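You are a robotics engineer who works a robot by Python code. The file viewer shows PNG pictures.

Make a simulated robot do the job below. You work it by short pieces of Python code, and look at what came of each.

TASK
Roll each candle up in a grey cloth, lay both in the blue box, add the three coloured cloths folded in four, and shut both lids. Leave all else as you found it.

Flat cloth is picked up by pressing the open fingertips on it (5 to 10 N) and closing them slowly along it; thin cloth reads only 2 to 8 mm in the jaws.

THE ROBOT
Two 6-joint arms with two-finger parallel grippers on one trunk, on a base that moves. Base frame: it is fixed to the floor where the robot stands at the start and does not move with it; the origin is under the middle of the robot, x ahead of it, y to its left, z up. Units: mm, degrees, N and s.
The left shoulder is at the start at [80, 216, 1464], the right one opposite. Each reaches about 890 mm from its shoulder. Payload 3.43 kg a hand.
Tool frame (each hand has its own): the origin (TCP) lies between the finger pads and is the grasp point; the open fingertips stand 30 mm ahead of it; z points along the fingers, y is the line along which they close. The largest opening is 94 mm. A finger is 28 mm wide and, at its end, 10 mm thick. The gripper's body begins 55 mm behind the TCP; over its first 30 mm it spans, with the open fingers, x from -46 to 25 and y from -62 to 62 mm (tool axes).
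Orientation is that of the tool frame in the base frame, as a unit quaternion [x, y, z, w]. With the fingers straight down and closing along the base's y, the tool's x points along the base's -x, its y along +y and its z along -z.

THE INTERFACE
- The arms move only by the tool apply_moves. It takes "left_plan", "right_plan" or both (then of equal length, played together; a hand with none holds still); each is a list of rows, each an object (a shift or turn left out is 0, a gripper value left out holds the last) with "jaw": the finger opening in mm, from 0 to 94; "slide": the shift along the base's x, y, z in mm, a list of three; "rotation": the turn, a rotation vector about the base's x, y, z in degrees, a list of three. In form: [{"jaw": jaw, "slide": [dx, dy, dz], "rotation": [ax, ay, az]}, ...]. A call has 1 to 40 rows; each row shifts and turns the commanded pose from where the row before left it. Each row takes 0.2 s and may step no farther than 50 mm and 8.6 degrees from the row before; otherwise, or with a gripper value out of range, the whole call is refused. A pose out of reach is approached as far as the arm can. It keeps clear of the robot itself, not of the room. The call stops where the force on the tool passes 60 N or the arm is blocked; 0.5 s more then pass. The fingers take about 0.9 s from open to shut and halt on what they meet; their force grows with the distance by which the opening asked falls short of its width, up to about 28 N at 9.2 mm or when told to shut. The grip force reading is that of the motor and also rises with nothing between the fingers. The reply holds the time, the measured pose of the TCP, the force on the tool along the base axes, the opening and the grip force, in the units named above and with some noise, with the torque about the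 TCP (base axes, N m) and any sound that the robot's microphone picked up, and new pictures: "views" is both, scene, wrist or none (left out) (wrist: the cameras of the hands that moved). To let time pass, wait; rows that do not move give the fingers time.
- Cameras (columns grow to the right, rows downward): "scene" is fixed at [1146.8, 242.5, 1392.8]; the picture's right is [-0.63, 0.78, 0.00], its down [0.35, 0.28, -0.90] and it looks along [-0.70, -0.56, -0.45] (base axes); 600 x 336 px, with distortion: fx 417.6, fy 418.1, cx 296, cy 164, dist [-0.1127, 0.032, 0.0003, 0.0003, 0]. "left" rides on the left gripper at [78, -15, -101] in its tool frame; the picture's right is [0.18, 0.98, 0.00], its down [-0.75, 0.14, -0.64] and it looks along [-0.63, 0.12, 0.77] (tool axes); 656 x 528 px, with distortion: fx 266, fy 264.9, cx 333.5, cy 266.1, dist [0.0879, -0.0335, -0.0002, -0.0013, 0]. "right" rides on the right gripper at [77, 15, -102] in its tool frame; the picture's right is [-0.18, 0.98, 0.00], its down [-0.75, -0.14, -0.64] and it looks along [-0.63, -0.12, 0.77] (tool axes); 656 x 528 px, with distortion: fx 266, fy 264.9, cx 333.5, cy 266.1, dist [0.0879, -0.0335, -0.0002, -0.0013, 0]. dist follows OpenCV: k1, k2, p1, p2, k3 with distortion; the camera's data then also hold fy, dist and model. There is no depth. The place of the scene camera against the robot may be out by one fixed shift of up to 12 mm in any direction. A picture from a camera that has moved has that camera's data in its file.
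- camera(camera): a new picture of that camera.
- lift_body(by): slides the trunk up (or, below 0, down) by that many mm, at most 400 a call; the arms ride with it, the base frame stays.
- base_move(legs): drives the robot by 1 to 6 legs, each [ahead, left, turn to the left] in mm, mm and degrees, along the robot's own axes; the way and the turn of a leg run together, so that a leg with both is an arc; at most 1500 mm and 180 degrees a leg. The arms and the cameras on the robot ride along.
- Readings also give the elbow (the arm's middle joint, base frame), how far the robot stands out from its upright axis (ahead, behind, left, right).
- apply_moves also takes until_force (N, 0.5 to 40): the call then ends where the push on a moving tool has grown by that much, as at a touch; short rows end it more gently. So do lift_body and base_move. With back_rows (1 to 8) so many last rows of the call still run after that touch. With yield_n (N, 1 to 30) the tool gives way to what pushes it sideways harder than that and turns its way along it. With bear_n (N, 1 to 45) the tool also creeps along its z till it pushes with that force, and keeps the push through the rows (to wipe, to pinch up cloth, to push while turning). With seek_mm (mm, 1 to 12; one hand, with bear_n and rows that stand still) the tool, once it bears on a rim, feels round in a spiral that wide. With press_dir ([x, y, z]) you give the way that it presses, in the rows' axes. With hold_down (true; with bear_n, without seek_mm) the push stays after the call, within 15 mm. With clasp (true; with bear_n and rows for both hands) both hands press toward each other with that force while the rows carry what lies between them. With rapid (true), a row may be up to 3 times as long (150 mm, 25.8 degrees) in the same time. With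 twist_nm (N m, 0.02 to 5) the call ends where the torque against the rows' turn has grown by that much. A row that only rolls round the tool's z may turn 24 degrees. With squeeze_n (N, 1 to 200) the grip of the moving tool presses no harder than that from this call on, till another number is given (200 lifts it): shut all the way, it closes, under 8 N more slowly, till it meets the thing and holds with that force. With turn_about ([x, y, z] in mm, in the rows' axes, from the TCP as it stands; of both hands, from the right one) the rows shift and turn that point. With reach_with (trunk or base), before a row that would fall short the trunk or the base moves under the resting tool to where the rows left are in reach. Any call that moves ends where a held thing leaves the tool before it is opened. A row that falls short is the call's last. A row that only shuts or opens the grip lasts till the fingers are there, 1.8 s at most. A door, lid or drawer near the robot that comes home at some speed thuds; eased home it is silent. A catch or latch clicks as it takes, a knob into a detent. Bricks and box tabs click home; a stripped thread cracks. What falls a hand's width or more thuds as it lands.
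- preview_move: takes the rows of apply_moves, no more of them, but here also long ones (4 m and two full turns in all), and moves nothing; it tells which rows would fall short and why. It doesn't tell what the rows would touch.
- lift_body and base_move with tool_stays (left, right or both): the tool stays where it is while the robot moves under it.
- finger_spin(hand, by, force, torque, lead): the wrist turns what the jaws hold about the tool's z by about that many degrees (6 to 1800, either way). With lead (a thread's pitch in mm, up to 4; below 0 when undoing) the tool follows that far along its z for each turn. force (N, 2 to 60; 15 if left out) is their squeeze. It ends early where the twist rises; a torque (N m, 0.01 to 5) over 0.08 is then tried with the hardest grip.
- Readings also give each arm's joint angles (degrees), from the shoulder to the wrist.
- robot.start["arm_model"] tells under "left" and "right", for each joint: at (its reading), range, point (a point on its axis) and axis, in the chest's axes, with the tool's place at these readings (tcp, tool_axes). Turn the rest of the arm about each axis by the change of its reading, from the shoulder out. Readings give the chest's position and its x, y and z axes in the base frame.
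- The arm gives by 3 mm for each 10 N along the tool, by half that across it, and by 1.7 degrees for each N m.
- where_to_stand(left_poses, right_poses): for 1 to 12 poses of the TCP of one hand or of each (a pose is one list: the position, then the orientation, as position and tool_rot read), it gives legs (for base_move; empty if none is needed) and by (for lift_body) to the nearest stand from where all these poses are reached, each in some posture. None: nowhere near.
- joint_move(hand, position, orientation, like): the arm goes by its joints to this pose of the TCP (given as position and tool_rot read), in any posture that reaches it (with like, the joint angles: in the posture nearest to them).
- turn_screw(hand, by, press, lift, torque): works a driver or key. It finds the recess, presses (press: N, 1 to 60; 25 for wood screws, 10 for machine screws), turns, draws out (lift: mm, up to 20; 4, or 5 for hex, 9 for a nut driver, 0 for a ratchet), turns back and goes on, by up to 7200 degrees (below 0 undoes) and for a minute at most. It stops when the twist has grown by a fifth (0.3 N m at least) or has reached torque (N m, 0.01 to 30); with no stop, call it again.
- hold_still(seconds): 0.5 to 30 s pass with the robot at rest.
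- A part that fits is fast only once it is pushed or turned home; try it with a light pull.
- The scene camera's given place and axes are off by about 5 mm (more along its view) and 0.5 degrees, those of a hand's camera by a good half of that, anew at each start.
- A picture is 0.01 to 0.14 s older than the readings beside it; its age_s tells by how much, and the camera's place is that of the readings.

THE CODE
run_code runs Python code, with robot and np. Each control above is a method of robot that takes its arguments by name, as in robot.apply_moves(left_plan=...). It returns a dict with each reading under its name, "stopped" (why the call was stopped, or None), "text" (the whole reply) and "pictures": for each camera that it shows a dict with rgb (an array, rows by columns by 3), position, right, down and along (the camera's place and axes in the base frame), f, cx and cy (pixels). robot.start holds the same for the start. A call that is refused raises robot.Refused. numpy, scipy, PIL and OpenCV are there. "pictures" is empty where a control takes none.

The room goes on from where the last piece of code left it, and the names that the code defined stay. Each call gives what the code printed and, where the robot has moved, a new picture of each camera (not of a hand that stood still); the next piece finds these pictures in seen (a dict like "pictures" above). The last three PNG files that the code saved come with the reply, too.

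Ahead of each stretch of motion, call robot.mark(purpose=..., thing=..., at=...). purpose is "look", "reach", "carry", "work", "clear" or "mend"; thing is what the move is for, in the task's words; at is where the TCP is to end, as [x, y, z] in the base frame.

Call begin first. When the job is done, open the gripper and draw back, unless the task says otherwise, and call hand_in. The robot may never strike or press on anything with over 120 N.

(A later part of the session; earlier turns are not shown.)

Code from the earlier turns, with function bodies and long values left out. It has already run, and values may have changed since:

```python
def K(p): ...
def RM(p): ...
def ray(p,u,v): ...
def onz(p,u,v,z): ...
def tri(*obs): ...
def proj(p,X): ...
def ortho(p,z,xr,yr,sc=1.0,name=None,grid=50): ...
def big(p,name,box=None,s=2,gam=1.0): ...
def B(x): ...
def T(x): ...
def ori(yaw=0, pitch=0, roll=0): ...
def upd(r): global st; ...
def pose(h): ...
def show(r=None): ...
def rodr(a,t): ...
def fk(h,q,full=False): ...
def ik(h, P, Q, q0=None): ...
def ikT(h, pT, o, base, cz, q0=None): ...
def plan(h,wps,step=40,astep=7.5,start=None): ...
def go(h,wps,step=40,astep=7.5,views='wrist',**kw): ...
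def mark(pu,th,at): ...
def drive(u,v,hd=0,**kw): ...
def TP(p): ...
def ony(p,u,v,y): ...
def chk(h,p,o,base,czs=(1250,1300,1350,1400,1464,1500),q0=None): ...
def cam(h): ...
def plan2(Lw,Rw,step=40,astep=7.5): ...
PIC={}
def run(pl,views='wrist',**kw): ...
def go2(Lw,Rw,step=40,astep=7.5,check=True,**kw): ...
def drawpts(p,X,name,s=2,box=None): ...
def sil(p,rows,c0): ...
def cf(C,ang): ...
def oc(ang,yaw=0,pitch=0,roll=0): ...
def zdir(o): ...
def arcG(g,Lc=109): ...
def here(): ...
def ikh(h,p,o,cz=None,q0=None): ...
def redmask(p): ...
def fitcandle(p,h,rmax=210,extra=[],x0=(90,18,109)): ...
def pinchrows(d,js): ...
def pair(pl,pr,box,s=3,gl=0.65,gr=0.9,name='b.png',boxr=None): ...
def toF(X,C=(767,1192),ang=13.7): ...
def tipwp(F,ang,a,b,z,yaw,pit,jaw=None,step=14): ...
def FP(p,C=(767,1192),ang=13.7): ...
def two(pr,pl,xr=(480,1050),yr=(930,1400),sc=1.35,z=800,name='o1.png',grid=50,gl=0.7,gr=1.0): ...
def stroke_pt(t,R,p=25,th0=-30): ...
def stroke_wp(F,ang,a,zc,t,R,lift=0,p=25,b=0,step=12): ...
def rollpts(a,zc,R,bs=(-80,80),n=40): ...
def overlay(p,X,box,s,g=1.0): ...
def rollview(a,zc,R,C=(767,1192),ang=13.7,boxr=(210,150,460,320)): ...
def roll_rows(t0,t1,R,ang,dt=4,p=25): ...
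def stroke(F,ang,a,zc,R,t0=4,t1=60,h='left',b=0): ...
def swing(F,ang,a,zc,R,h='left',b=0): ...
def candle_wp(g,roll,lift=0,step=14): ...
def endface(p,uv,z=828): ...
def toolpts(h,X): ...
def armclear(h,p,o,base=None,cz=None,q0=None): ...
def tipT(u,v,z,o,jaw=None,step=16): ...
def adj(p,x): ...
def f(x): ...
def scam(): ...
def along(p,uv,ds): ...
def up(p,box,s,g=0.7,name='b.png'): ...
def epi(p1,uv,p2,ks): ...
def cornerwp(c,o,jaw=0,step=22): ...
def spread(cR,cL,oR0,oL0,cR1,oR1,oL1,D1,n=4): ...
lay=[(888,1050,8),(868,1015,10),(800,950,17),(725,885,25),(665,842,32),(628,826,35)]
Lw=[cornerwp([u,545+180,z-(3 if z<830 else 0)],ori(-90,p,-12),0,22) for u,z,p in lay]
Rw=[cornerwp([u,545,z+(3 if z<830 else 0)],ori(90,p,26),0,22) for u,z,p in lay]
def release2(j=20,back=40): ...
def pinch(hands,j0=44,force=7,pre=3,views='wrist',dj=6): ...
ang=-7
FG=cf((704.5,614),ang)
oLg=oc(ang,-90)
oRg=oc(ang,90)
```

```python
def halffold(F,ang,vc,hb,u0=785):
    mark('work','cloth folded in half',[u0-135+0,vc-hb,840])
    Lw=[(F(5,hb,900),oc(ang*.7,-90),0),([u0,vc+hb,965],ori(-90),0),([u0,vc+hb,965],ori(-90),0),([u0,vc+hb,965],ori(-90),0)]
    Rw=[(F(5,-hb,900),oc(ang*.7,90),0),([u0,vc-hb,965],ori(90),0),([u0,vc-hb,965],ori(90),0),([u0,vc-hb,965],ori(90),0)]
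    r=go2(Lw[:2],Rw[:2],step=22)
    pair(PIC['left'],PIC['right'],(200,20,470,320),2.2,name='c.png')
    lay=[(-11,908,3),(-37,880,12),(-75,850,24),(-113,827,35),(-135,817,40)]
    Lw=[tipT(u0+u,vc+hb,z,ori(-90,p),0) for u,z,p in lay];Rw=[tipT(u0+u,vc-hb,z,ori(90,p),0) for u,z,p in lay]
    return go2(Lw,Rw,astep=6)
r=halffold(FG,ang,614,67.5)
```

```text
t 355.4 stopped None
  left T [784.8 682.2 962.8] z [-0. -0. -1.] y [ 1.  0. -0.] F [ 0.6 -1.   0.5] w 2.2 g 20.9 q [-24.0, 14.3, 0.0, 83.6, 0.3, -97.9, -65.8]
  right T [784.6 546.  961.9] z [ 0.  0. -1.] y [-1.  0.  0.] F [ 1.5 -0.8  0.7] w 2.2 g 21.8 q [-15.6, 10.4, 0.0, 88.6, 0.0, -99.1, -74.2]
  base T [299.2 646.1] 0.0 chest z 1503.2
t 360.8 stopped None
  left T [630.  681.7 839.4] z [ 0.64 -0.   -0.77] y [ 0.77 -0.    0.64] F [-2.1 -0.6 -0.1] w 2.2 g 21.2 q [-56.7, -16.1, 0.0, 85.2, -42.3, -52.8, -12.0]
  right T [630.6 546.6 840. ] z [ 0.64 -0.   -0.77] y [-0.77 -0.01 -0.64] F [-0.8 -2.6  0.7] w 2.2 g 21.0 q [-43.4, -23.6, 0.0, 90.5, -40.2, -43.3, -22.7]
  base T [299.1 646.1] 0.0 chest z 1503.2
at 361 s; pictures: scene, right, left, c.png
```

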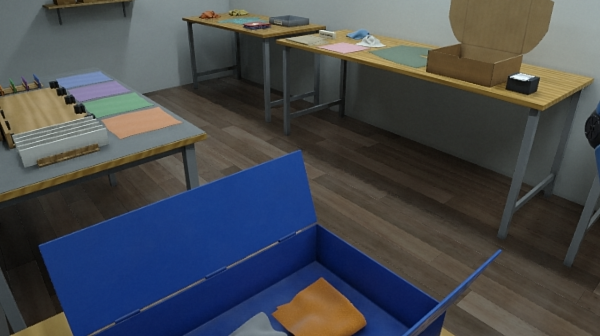

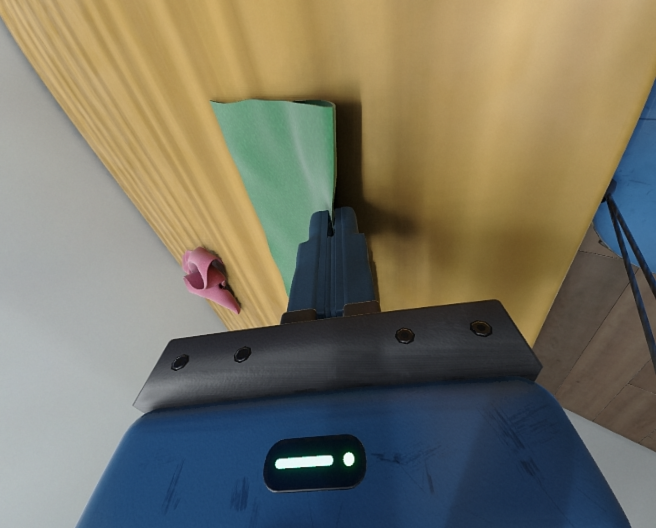

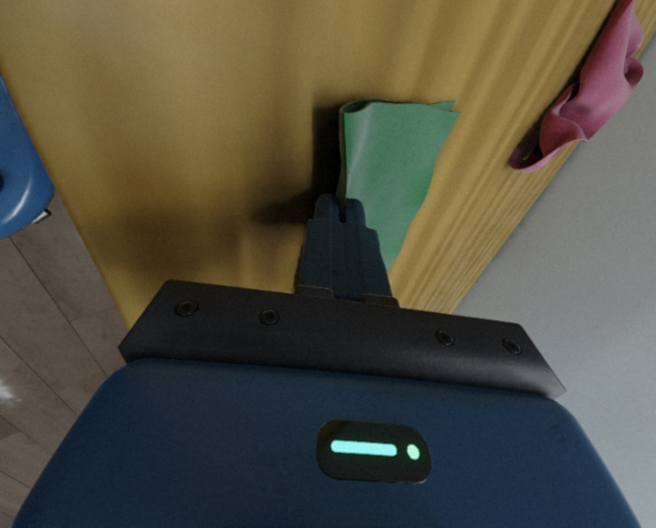

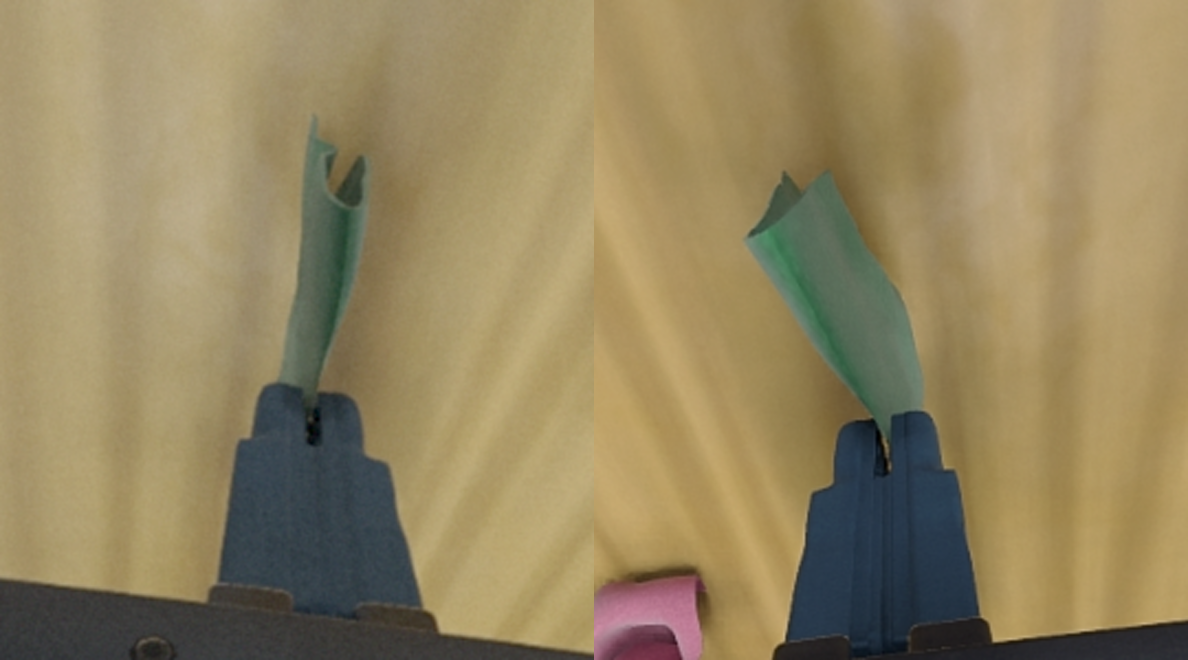

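```python
release2(18,38)
mark('reach','green cloth',[695,614,905])
Lw=[([640,760,910],ori(-90,20,-5),60),([700,830,925],ori(-90,0,-15),94)]
Rw=[([640,570,905],ori(45,22),50),([690,614,905],ori(0,0),50)]
r=go2(Lw,Rw,astep=8)
two(PIC['right'],PIC['left'],(580,850),(450,780),2,z=803,grid=25)
```

```text
t 362.6 stopped None
  left T [605.3 681.7 868.7] z [ 0.64 -0.   -0.77] y [ 0.77 -0.    0.64] F [-1.4  0.9  0.1] w 18.3 g 0.0 q [-62.4, -20.0, 0.0, 93.8, -41.1, -60.0, -11.0]
  right T [606.2 546.8 868.9] z [ 0.64 -0.   -0.77] y [-0.77 -0.01 -0.64] F [-0.2 -0.9 -0.1] w 18.3 g 0.0 q [-49.8, -28.1, 0.0, 98.8, -39.8, -50.1, -19.9]
  base T [299.1 646.1] 0.0 chest z 1503.2
t 366.6 stopped None
  left T [699.7 829.4 924.8] z [ 0.   -0.26 -0.97] y [1. 0. 0.] F [-0.3 -1.3  0.9] w 94.0 g 0.0 q [3.2, -5.5, 0.0, 99.3, 14.9, -94.4, -92.0]
  right T [690.3 614.5 904.5] z [-0.   -0.01 -1.  ] y [-0.    1.   -0.01] F [-0.6 -1.2  2.4] w 50.2 g 0.1 q [-30.4, 1.1, 0.0, 89.9, -0.3, -91.2, 30.2]
  base T [299.2 646.1] 0.0 chest z 1503.2
at 367 s; pictures: scene, right, left, o1.png
```

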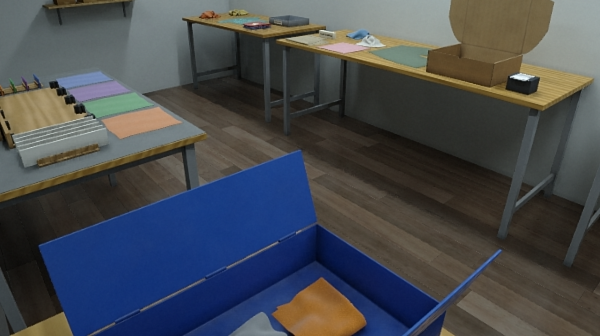

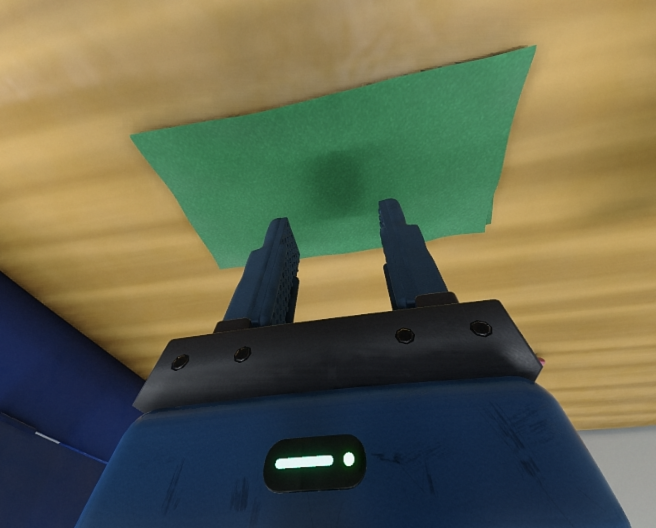

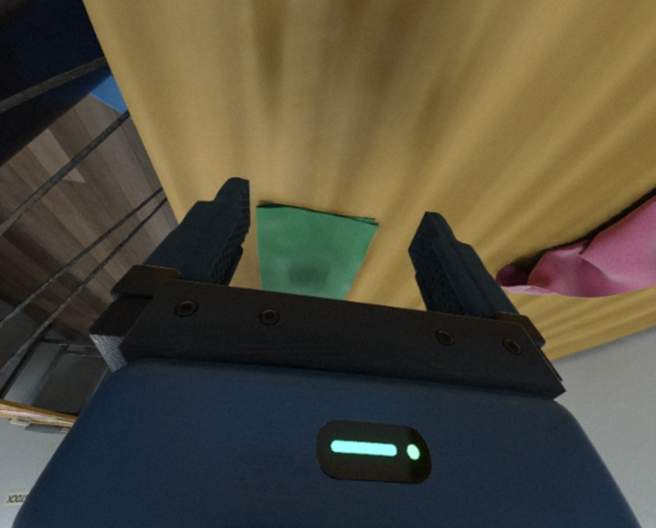

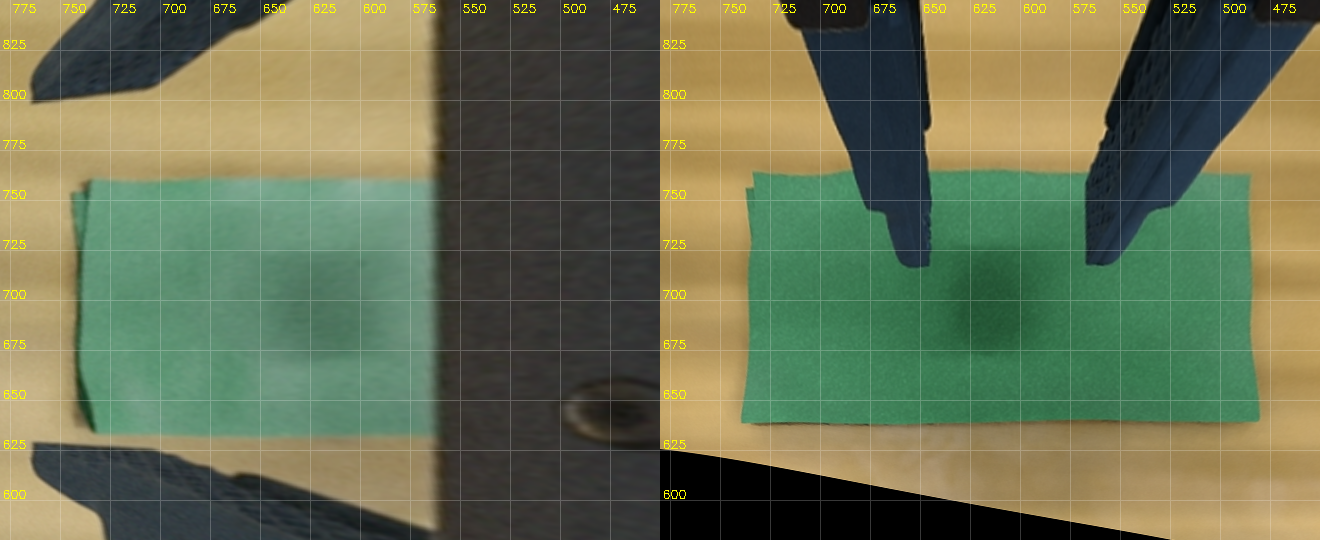

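```python
mark('work','green cloth',[647,612,832])
r=go2(None,[([650,612,855],ori(),30,30),([647,612,835],ori(),None,10)],views='none')
r=run({'right_plan':[{}]*4},bear_n=10,views='none')
mark('reach','green cloth',[686,612,834])
r=go2(None,[([652,612,850],ori(),48,12),([684,612,850],ori(),48,12),([686,612,835],ori(),None,10)],views='none')
mark('work','green cloth',[686,612,832])
r=pinch(['right'],j0=48,force=8)
big(PIC['right'],'b.png',(40,0,620,330),2.2,0.8)
```

```text
t 368.4 stopped None
  left T [699.7 829.4 924.9] z [ 0.   -0.26 -0.97] y [1. 0. 0.] F [-0.7 -1.3  0.9] w 94.0 g 0.0 q [3.2, -5.5, 0.0, 99.3, 14.9, -94.4, -92.0]
  right T [646.8 612.2 834.8] z [ 0. -0. -1.] y [ 0.01  1.   -0.  ] F [ 0.3 -0.5  0.6] w 30.3 g 0.0 q [-33.9, -2.9, 0.0, 81.4, -0.2, -78.4, 34.3]
  base T [299.1 646.1] 0.0 chest z 1503.2
t 369.3 stopped None
  left T [699.2 829.3 925. ] z [ 0.   -0.26 -0.97] y [1. 0. 0.] F [-0.8 -1.3  0.9] w 94.0 g 0.1 q [3.2, -5.5, 0.0, 99.3, 14.9, -94.4, -92.0]
  right T [646.8 612.2 832.1] z [ 0. -0. -1.] y [ 0.01  1.   -0.  ] F [-0.6 -1.5 10.2] w 30.3 g 0.2 q [-33.8, -2.7, 0.0, 80.6, -0.2, -77.8, 34.3]
  base T [299.1 646.1] 0.0 chest z 1503.3
t 371.1 stopped None
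  left T [699.7 829.4 925. ] z [ 0.   -0.26 -0.97] y [1. 0. 0.] F [-0.2 -0.9  0.8] w 94.0 g 0.1 q [3.2, -5.5, 0.0, 99.3, 14.9, -94.4, -92.0]
  right T [686.1 611.2 832.3] z [-0.  0. -1.] y [-0.  1.  0.] F [ 0.1 -2.3  6.2] w 48.3 g 0.1 q [-30.0, 2.7, 0.0, 74.7, 0.2, -77.4, 29.8]
  base T [299.1 646.1] 0.0 chest z 1503.3
t 379.9 stopped None
  left T [699.4 829.4 925. ] z [ 0.   -0.26 -0.97] y [1. 0. 0.] F [-0.1 -0.8  1.2] w 94.0 g 0.0 q [3.2, -5.5, 0.0, 99.3, 14.9, -94.4, -92.0]
  right T [686.3 611.5 832.5] z [-0.  0. -1.] y [-0.  1.  0.] F [ 2.4 -1.9  6. ] w 4.8 g 7.0 q [-30.0, 2.7, 0.0, 74.7, 0.2, -77.3, 29.8]
  base T [299.1 646.1] 0.0 chest z 1503.2
at 380 s; pictures: scene, right, b.png
```

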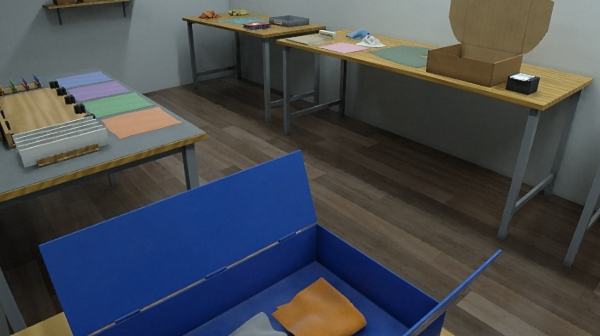

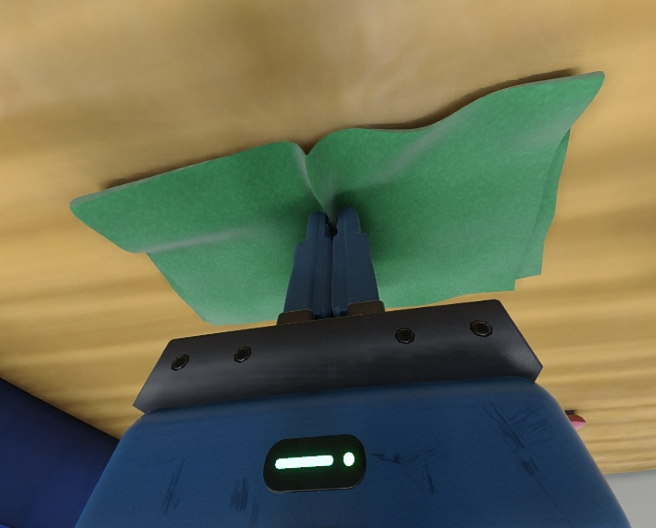

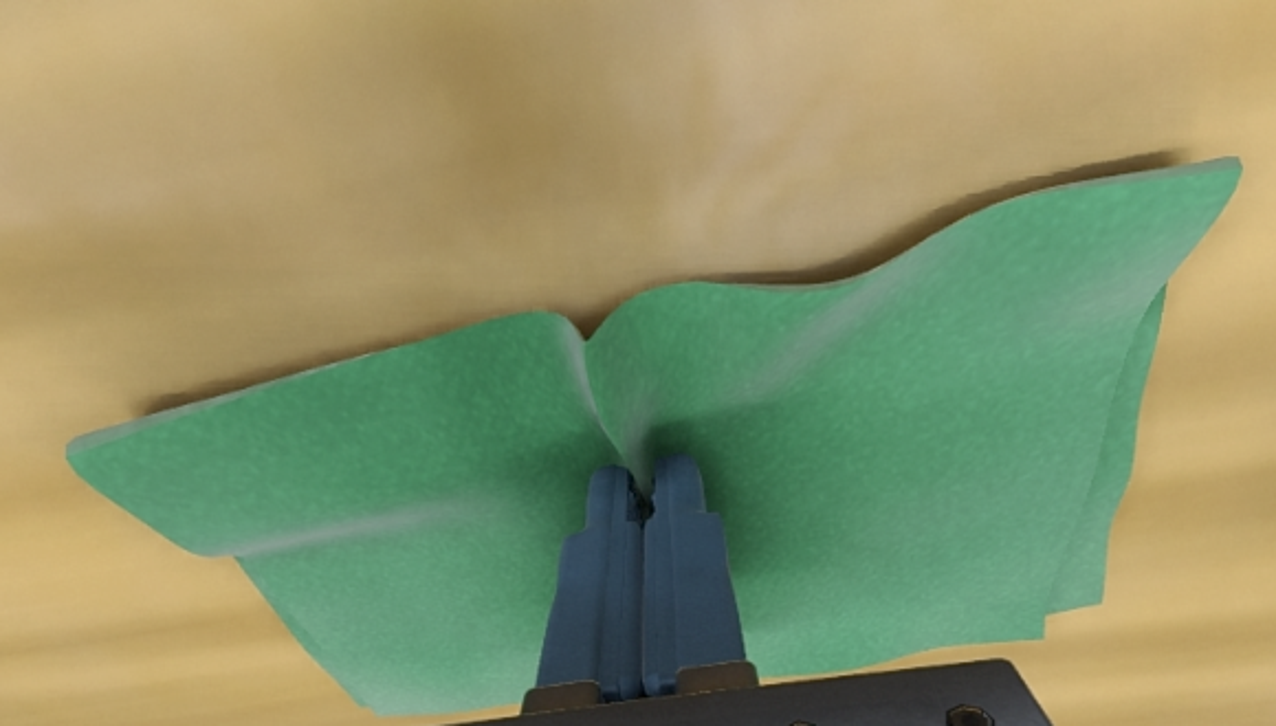

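```python
import inspect
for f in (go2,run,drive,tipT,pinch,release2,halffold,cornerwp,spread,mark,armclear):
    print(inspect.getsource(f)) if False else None
print(pose('right'),pose('left'))
mark('carry','green cloth',[686,611,975])
r=go2(None,[([686.3,611.5,860],None,None,15),([686.3,611.5,975],None,None,30)],views='both')
```

```text
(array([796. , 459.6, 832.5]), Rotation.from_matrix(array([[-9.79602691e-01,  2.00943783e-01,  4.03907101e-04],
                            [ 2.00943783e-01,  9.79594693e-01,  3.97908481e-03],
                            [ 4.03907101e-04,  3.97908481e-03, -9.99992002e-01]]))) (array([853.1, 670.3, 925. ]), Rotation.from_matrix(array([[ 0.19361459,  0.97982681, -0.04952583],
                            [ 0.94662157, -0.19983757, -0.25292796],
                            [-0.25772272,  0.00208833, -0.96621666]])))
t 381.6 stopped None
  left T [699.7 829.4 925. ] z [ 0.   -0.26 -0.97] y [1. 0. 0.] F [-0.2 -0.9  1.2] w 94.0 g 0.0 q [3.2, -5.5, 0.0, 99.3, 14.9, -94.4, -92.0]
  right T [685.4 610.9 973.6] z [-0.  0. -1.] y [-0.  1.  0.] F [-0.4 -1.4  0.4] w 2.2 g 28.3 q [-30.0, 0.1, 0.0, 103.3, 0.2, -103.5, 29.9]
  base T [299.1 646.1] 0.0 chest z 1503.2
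at 382 s; pictures: scene, right
```

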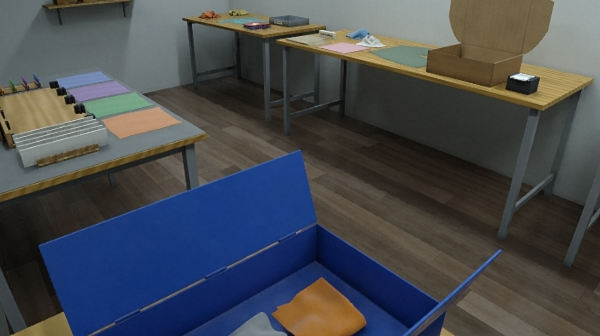

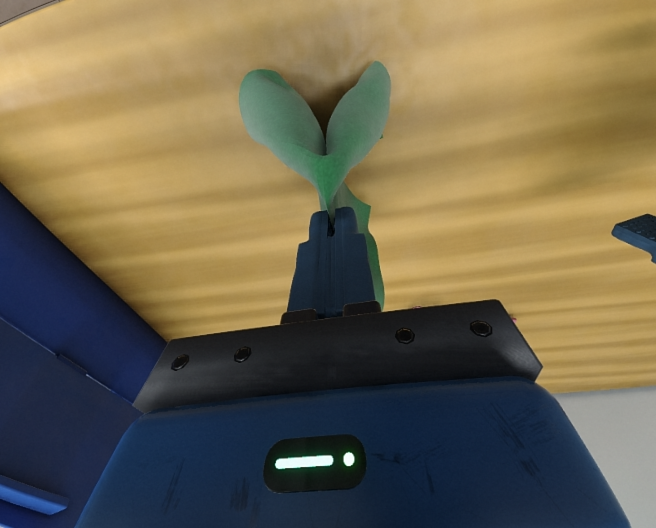

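```python
pl=cam('left'); pr=cam('right')
from PIL import Image
Image.fromarray(pl['rgb']).rotate(180).resize((1312,1056),Image.LANCZOS).save('l.png')
Image.fromarray(pr['rgb']).rotate(180).resize((1312,1056),Image.LANCZOS).save('r.png')
```

```text
at 382 s; pictures: l.png, r.png
```

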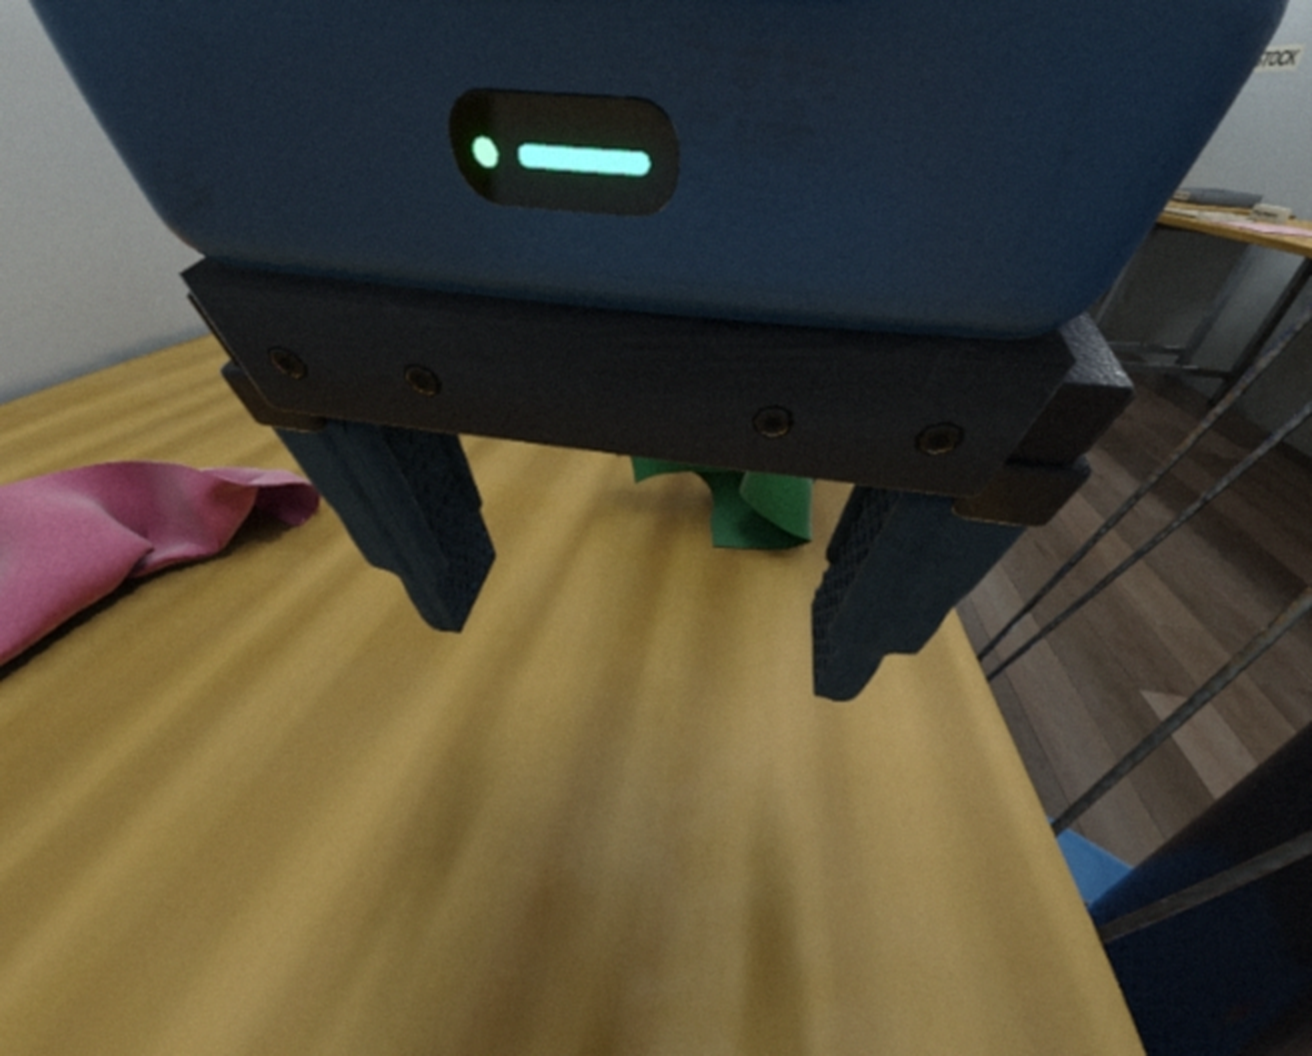

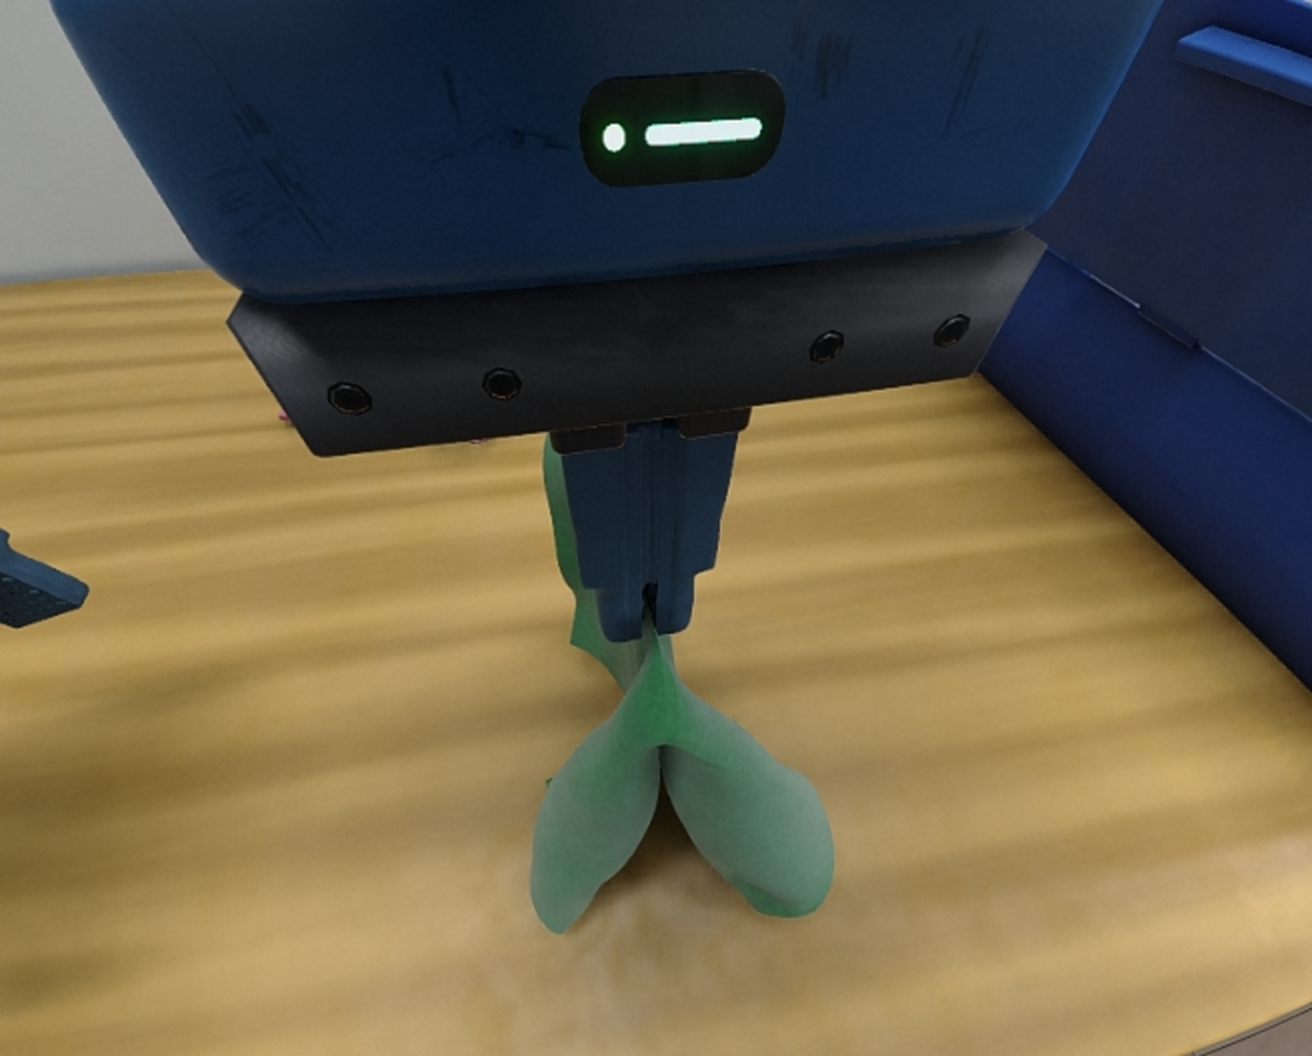

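```python
up(pl,(220,220,380,320),7,0.7,'b.png')
up(pr,(210,40,420,330),4,0.9,'c.png')
for nm,(x,y) in dict(a=(713,546),b=(810,540),c=(636,483),d=(742,490)).items():
    px,py=655-x/2,527-y/2
    o,d=ray(pl,px,py) if isinstance(ray(pl,px,py),tuple) else (pl['position'],ray(pl,px,py))
    for v in (590,611,635):
        t=(v-o[1])/d[1]; print(nm,v,np.round(o+t*d))
```

```text
a 590 [680. 590. 746.]
a 611 [680. 611. 762.]
a 635 [681. 635. 780.]
b 590 [610. 590. 765.]
b 611 [614. 611. 780.]
b 635 [620. 635. 797.]
c 590 [744. 590. 795.]
c 611 [740. 611. 808.]
c 635 [736. 635. 822.]
d 590 [666. 590. 801.]
d 611 [667. 611. 813.]
d 635 [668. 635. 828.]
at 382 s; pictures: b.png, c.png
```

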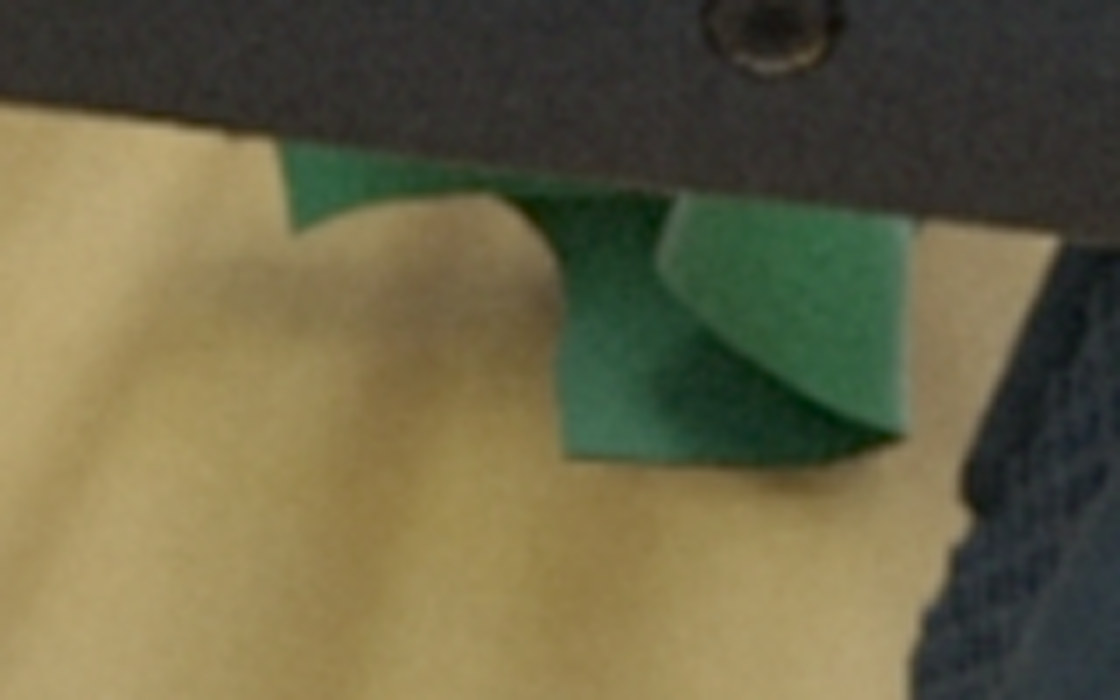

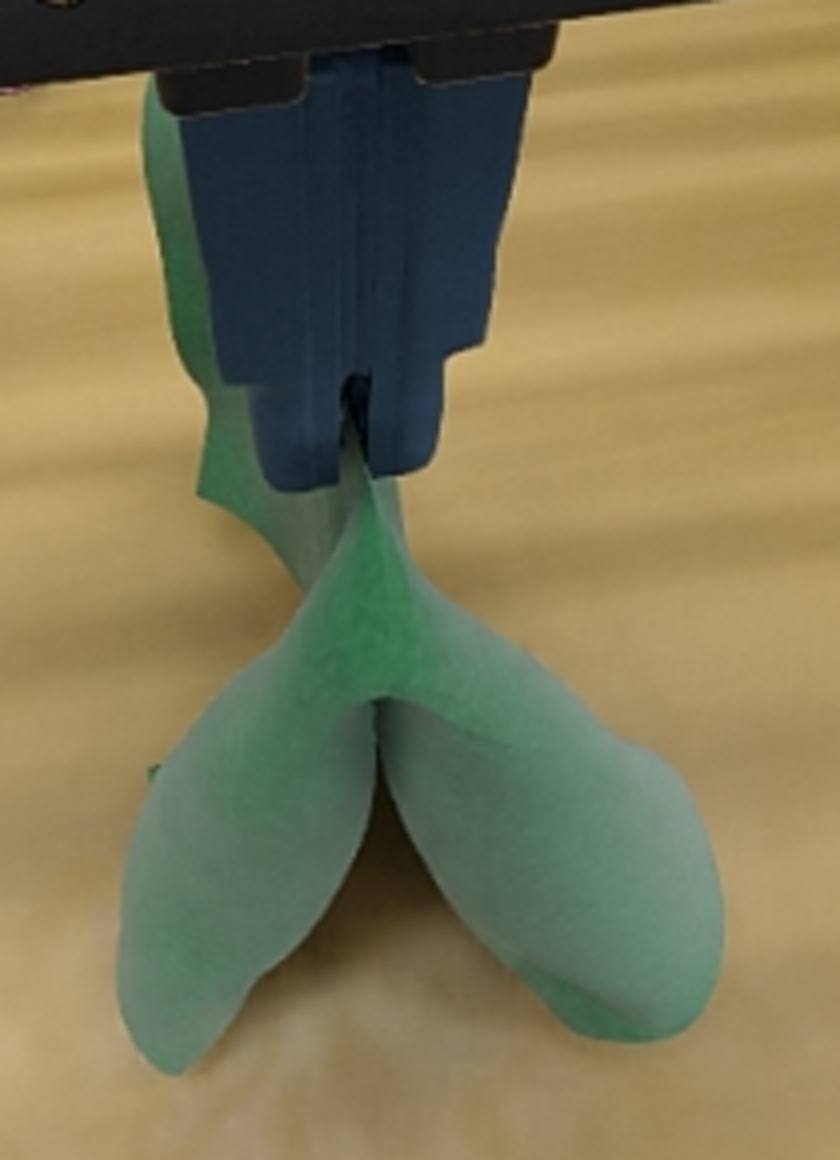

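```python
W=[tipT(745,606,955,ori(0,5),0,30),tipT(805,598,930,ori(0,12),0,25),tipT(860,590,880,ori(0,20),0,25),tipT(900,584,838,ori(0,26),0,20),tipT(918,582,820,ori(0,28),0,14)]
pl_=plan2(None,W,30,7.5)
print(robot.preview_move(**pl_)['text'][:600])
for w in W: print(armclear('right',w[0],w[1],(299,646),1503))
```

```text
every row is in reach
{'err': 0.0, 'clear': 215, 'elbow': [442.0, 463.0, 1146.0], 'q': [-27.0, 5.0, 99.0, -2.0, -100.0, 26.0]}
{'err': 0.0, 'clear': 207, 'elbow': [464.0, 468.0, 1151.0], 'q': [-24.0, 9.0, 89.0, -5.0, -87.0, 24.0]}
{'err': 0.0, 'clear': 199, 'elbow': [487.0, 474.0, 1158.0], 'q': [-22.0, 13.0, 73.0, -8.0, -68.0, 24.0]}
{'err': 0.0, 'clear': 198, 'elbow': [520.0, 482.0, 1171.0], 'q': [-20.0, 18.0, 56.0, -11.0, -50.0, 26.0]}
{'err': 0.0, 'clear': 202, 'elbow': [545.0, 489.0, 1184.0], 'q': [-20.0, 23.0, 44.0, -14.0, -41.0, 28.0]}
at 382 s; pictures: scene
```

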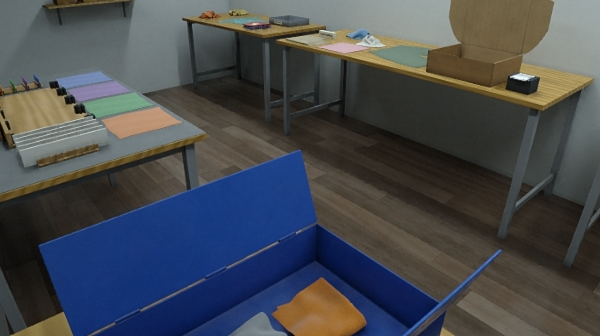

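```python
mark('mend','green cloth',W[-1][0])
r=go2(None,W,step=30,views='wrist')
pl=cam('left'); pr=PIC['right']
Image.fromarray(np.hstack([pl['rgb'][::-1,::-1],pr['rgb'][::-1,::-1]])).resize((1968,792),Image.LANCZOS).save('b.png')
```

```text
t 385.5 stopped None
  left T [699.5 829.4 925. ] z [ 0.   -0.26 -0.97] y [1. 0. 0.] F [-0.5 -0.7  1. ] w 94.0 g 0.0 q [3.2, -5.5, 0.0, 99.3, 14.9, -94.4, -92.0]
  right T [904.2 582.4 845.9] z [ 0.47 -0.   -0.88] y [-0.  1. -0.] F [-1.2 -0.8  2.8] w 2.2 g 28.2 q [-19.3, 23.3, 0.0, 43.7, -13.8, -41.2, 27.5]
  base T [299.1 646.1] 0.0 chest z 1503.2
at 386 s; pictures: scene, right, b.png
```

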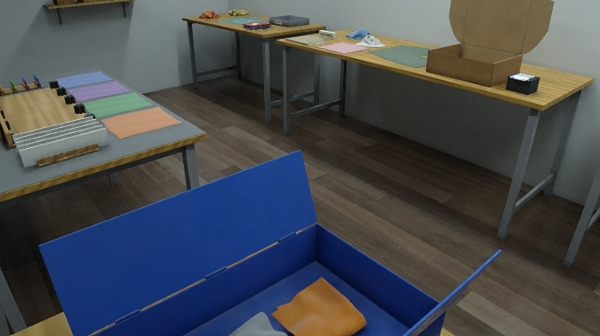

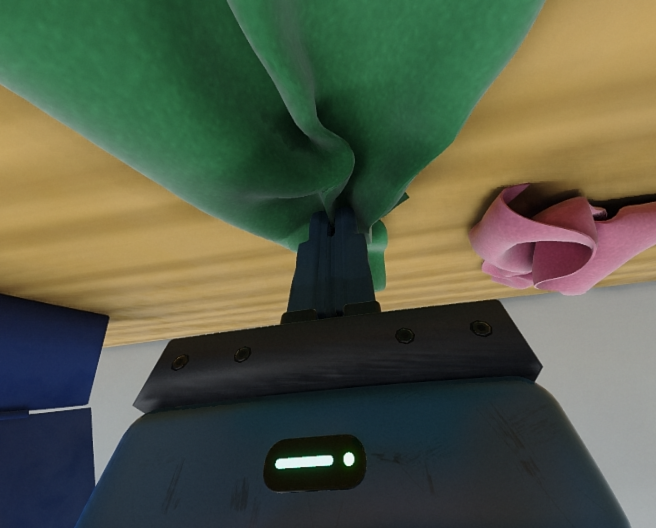

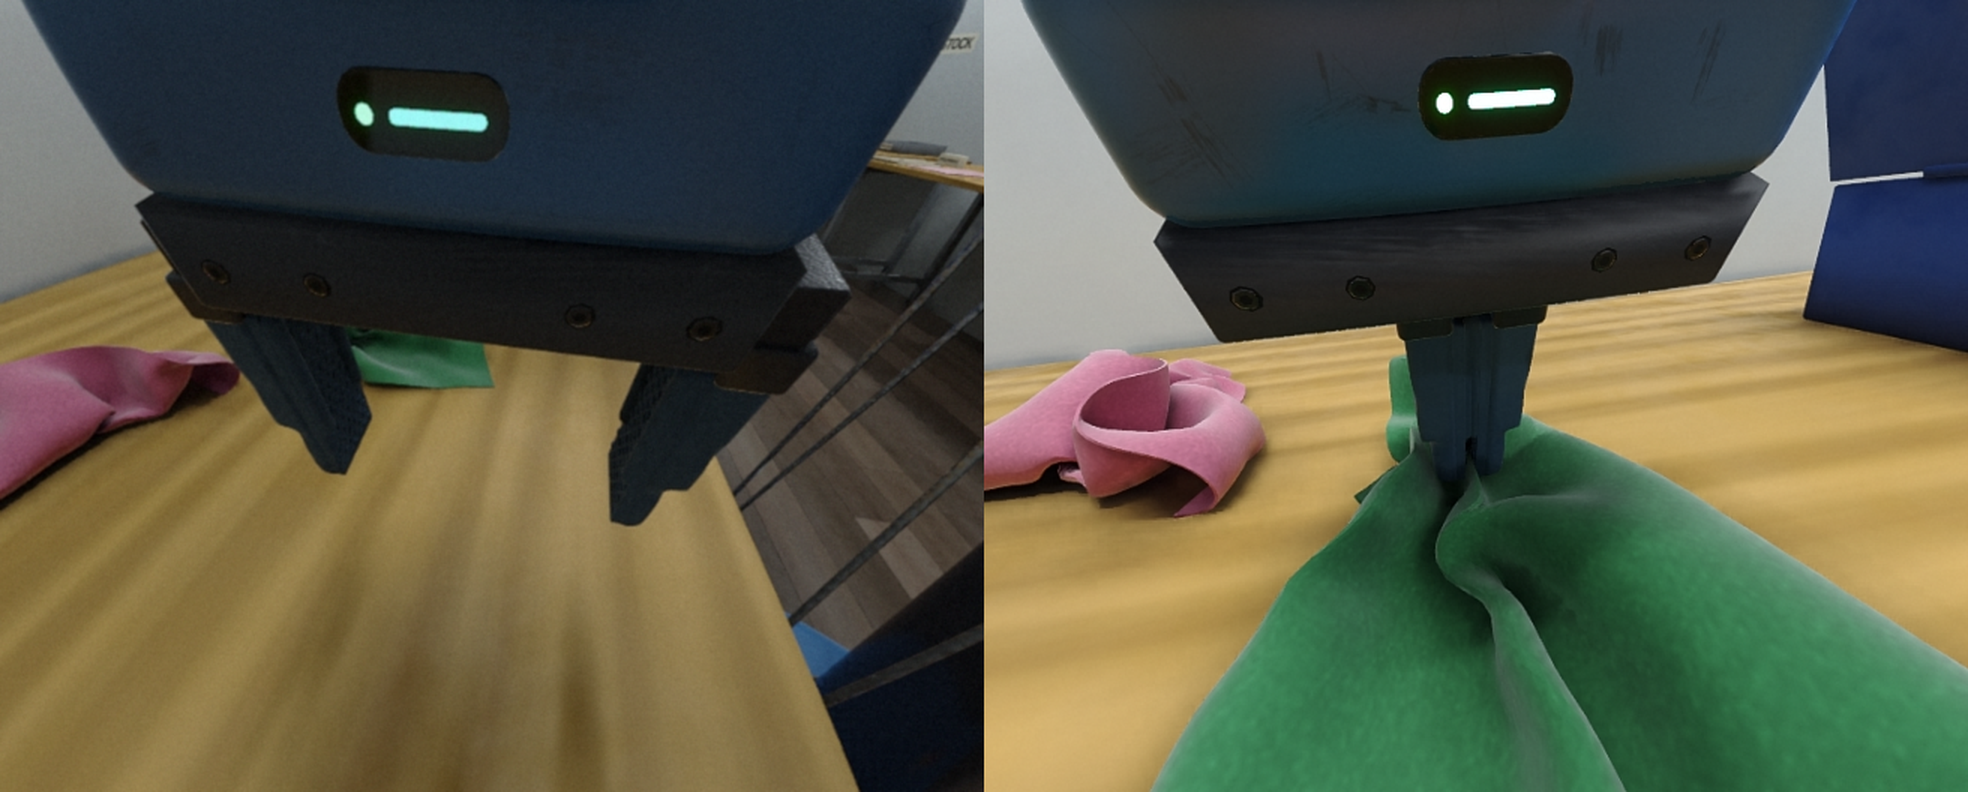

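```python
print(onz(pl,655-492/1.5,527-386/1.5,802))
ortho(pr,803,(760,1100),(430,900),2,'c.png',50)
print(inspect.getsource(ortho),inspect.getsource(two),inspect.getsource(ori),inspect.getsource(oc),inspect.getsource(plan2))
```

```text
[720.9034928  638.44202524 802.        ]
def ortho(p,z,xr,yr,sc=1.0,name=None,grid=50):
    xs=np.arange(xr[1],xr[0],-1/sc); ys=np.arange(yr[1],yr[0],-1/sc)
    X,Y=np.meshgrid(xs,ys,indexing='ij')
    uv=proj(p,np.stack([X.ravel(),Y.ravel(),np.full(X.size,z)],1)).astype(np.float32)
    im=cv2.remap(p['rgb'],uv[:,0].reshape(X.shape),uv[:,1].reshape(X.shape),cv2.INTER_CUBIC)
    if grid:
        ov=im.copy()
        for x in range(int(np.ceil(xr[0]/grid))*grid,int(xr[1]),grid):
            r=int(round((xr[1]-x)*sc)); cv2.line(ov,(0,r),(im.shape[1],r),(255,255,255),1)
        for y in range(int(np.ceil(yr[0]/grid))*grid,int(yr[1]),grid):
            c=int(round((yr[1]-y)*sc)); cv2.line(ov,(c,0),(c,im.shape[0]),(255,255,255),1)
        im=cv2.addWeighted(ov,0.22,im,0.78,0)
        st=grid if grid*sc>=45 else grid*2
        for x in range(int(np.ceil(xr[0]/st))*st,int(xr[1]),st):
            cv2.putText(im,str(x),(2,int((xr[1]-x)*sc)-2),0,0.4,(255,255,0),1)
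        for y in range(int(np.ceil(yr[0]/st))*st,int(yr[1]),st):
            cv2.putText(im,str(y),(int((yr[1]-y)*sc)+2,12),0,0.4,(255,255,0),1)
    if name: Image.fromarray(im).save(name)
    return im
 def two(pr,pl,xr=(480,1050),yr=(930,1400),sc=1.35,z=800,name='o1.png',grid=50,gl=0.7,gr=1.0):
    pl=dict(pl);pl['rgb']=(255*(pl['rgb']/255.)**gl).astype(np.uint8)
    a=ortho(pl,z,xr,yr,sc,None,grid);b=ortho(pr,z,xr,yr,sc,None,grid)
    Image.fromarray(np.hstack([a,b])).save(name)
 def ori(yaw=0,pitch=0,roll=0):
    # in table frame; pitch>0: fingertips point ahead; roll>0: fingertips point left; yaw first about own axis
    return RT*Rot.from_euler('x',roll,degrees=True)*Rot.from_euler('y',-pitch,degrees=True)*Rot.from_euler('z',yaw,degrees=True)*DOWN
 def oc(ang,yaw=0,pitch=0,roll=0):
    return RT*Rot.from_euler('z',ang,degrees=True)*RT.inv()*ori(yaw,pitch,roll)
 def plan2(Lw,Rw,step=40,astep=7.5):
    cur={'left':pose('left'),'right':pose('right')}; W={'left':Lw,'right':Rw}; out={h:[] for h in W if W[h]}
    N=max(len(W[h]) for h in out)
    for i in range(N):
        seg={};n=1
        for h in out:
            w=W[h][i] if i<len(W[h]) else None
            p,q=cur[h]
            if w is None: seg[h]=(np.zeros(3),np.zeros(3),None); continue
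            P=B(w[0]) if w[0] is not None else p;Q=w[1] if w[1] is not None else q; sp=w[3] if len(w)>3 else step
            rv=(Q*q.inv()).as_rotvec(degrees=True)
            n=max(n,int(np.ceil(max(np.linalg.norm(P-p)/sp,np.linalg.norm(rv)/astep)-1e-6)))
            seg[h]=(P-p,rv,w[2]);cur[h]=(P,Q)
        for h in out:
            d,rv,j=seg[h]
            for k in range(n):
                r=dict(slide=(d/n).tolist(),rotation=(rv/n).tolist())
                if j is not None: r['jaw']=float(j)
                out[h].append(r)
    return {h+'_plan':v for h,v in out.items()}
at 386 s; pictures: c.png
```

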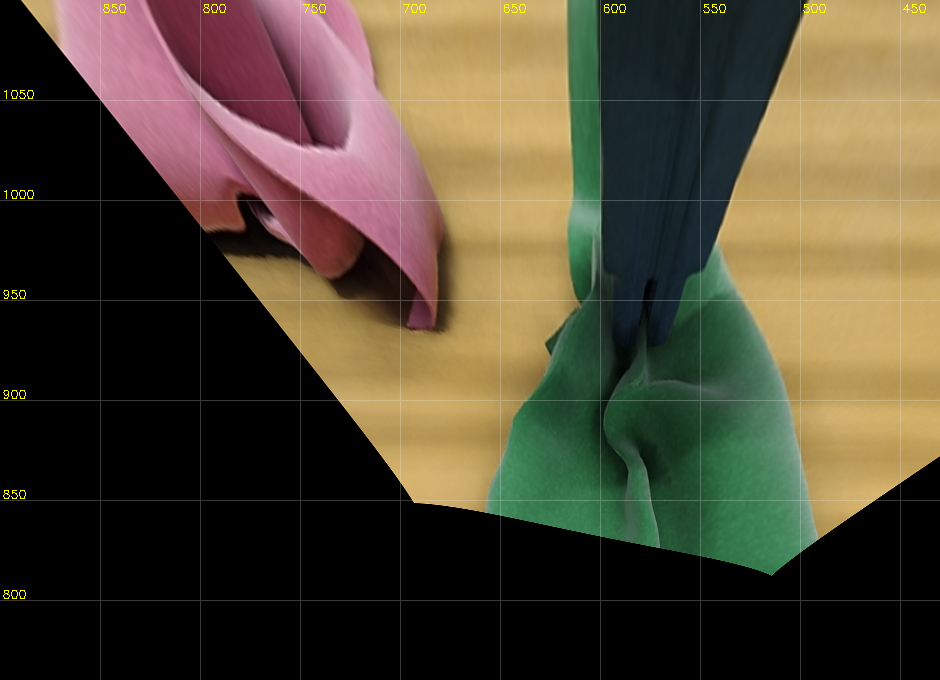

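```python
P,Q=pose('right');p_=T(P)
Rw=[(p_+[0,0,1],None,22),(p_+[0,0,2],None,22),(p_+[0,0,3],None,22),(p_+[-8,0,40],None,22,14),([860,565,925],ori(25,18),44),([740,505,915],ori(90),44)]
Lw=[None,None,None,None,([705,790,925],ori(-90,0,-12),60),([738,655,915],ori(-90),44)]
print(armclear('right',np.array([740,505,915.]),ori(90),(299,646),1503),armclear('right',np.array([740,505,832.]),ori(90),(299,646),1503))
mark('mend','green cloth corners',[740,505,915])
r=go2(Lw,Rw,step=35)
two(PIC['right'],PIC['left'],(650,1000),(420,740),2.2,803,grid=50)
```

```text
{'err': 0.0, 'clear': 163, 'elbow': [428.0, 441.0, 1142.0], 'q': [-12.0, 2.0, 91.0, 0.0, -93.0, -78.0]} {'err': 0.0, 'clear': 152, 'elbow': [445.0, 444.0, 1145.0], 'q': [-12.0, 5.0, 72.0, 0.0, -77.0, -78.0]}
t 390.0 stopped None
  left T [737.9 655.8 915.1] z [-0.01 -0.   -1.  ] y [ 1.    0.   -0.01] F [-0.3 -1.   1.6] w 43.9 g 0.0 q [-29.9, 9.8, 0.0, 81.1, 0.3, -91.0, -60.0]
  right T [740.2 504.4 914.6] z [-0.  0. -1.] y [-1.  0.  0.] F [ 0.2 -1.7  1.6] w 44.2 g 0.0 q [-11.0, 2.1, 0.0, 90.5, 0.3, -92.6, -78.9]
  base T [299.1 646.1] 0.0 chest z 1503.2
at 390 s; pictures: scene, right, left, o1.png
```

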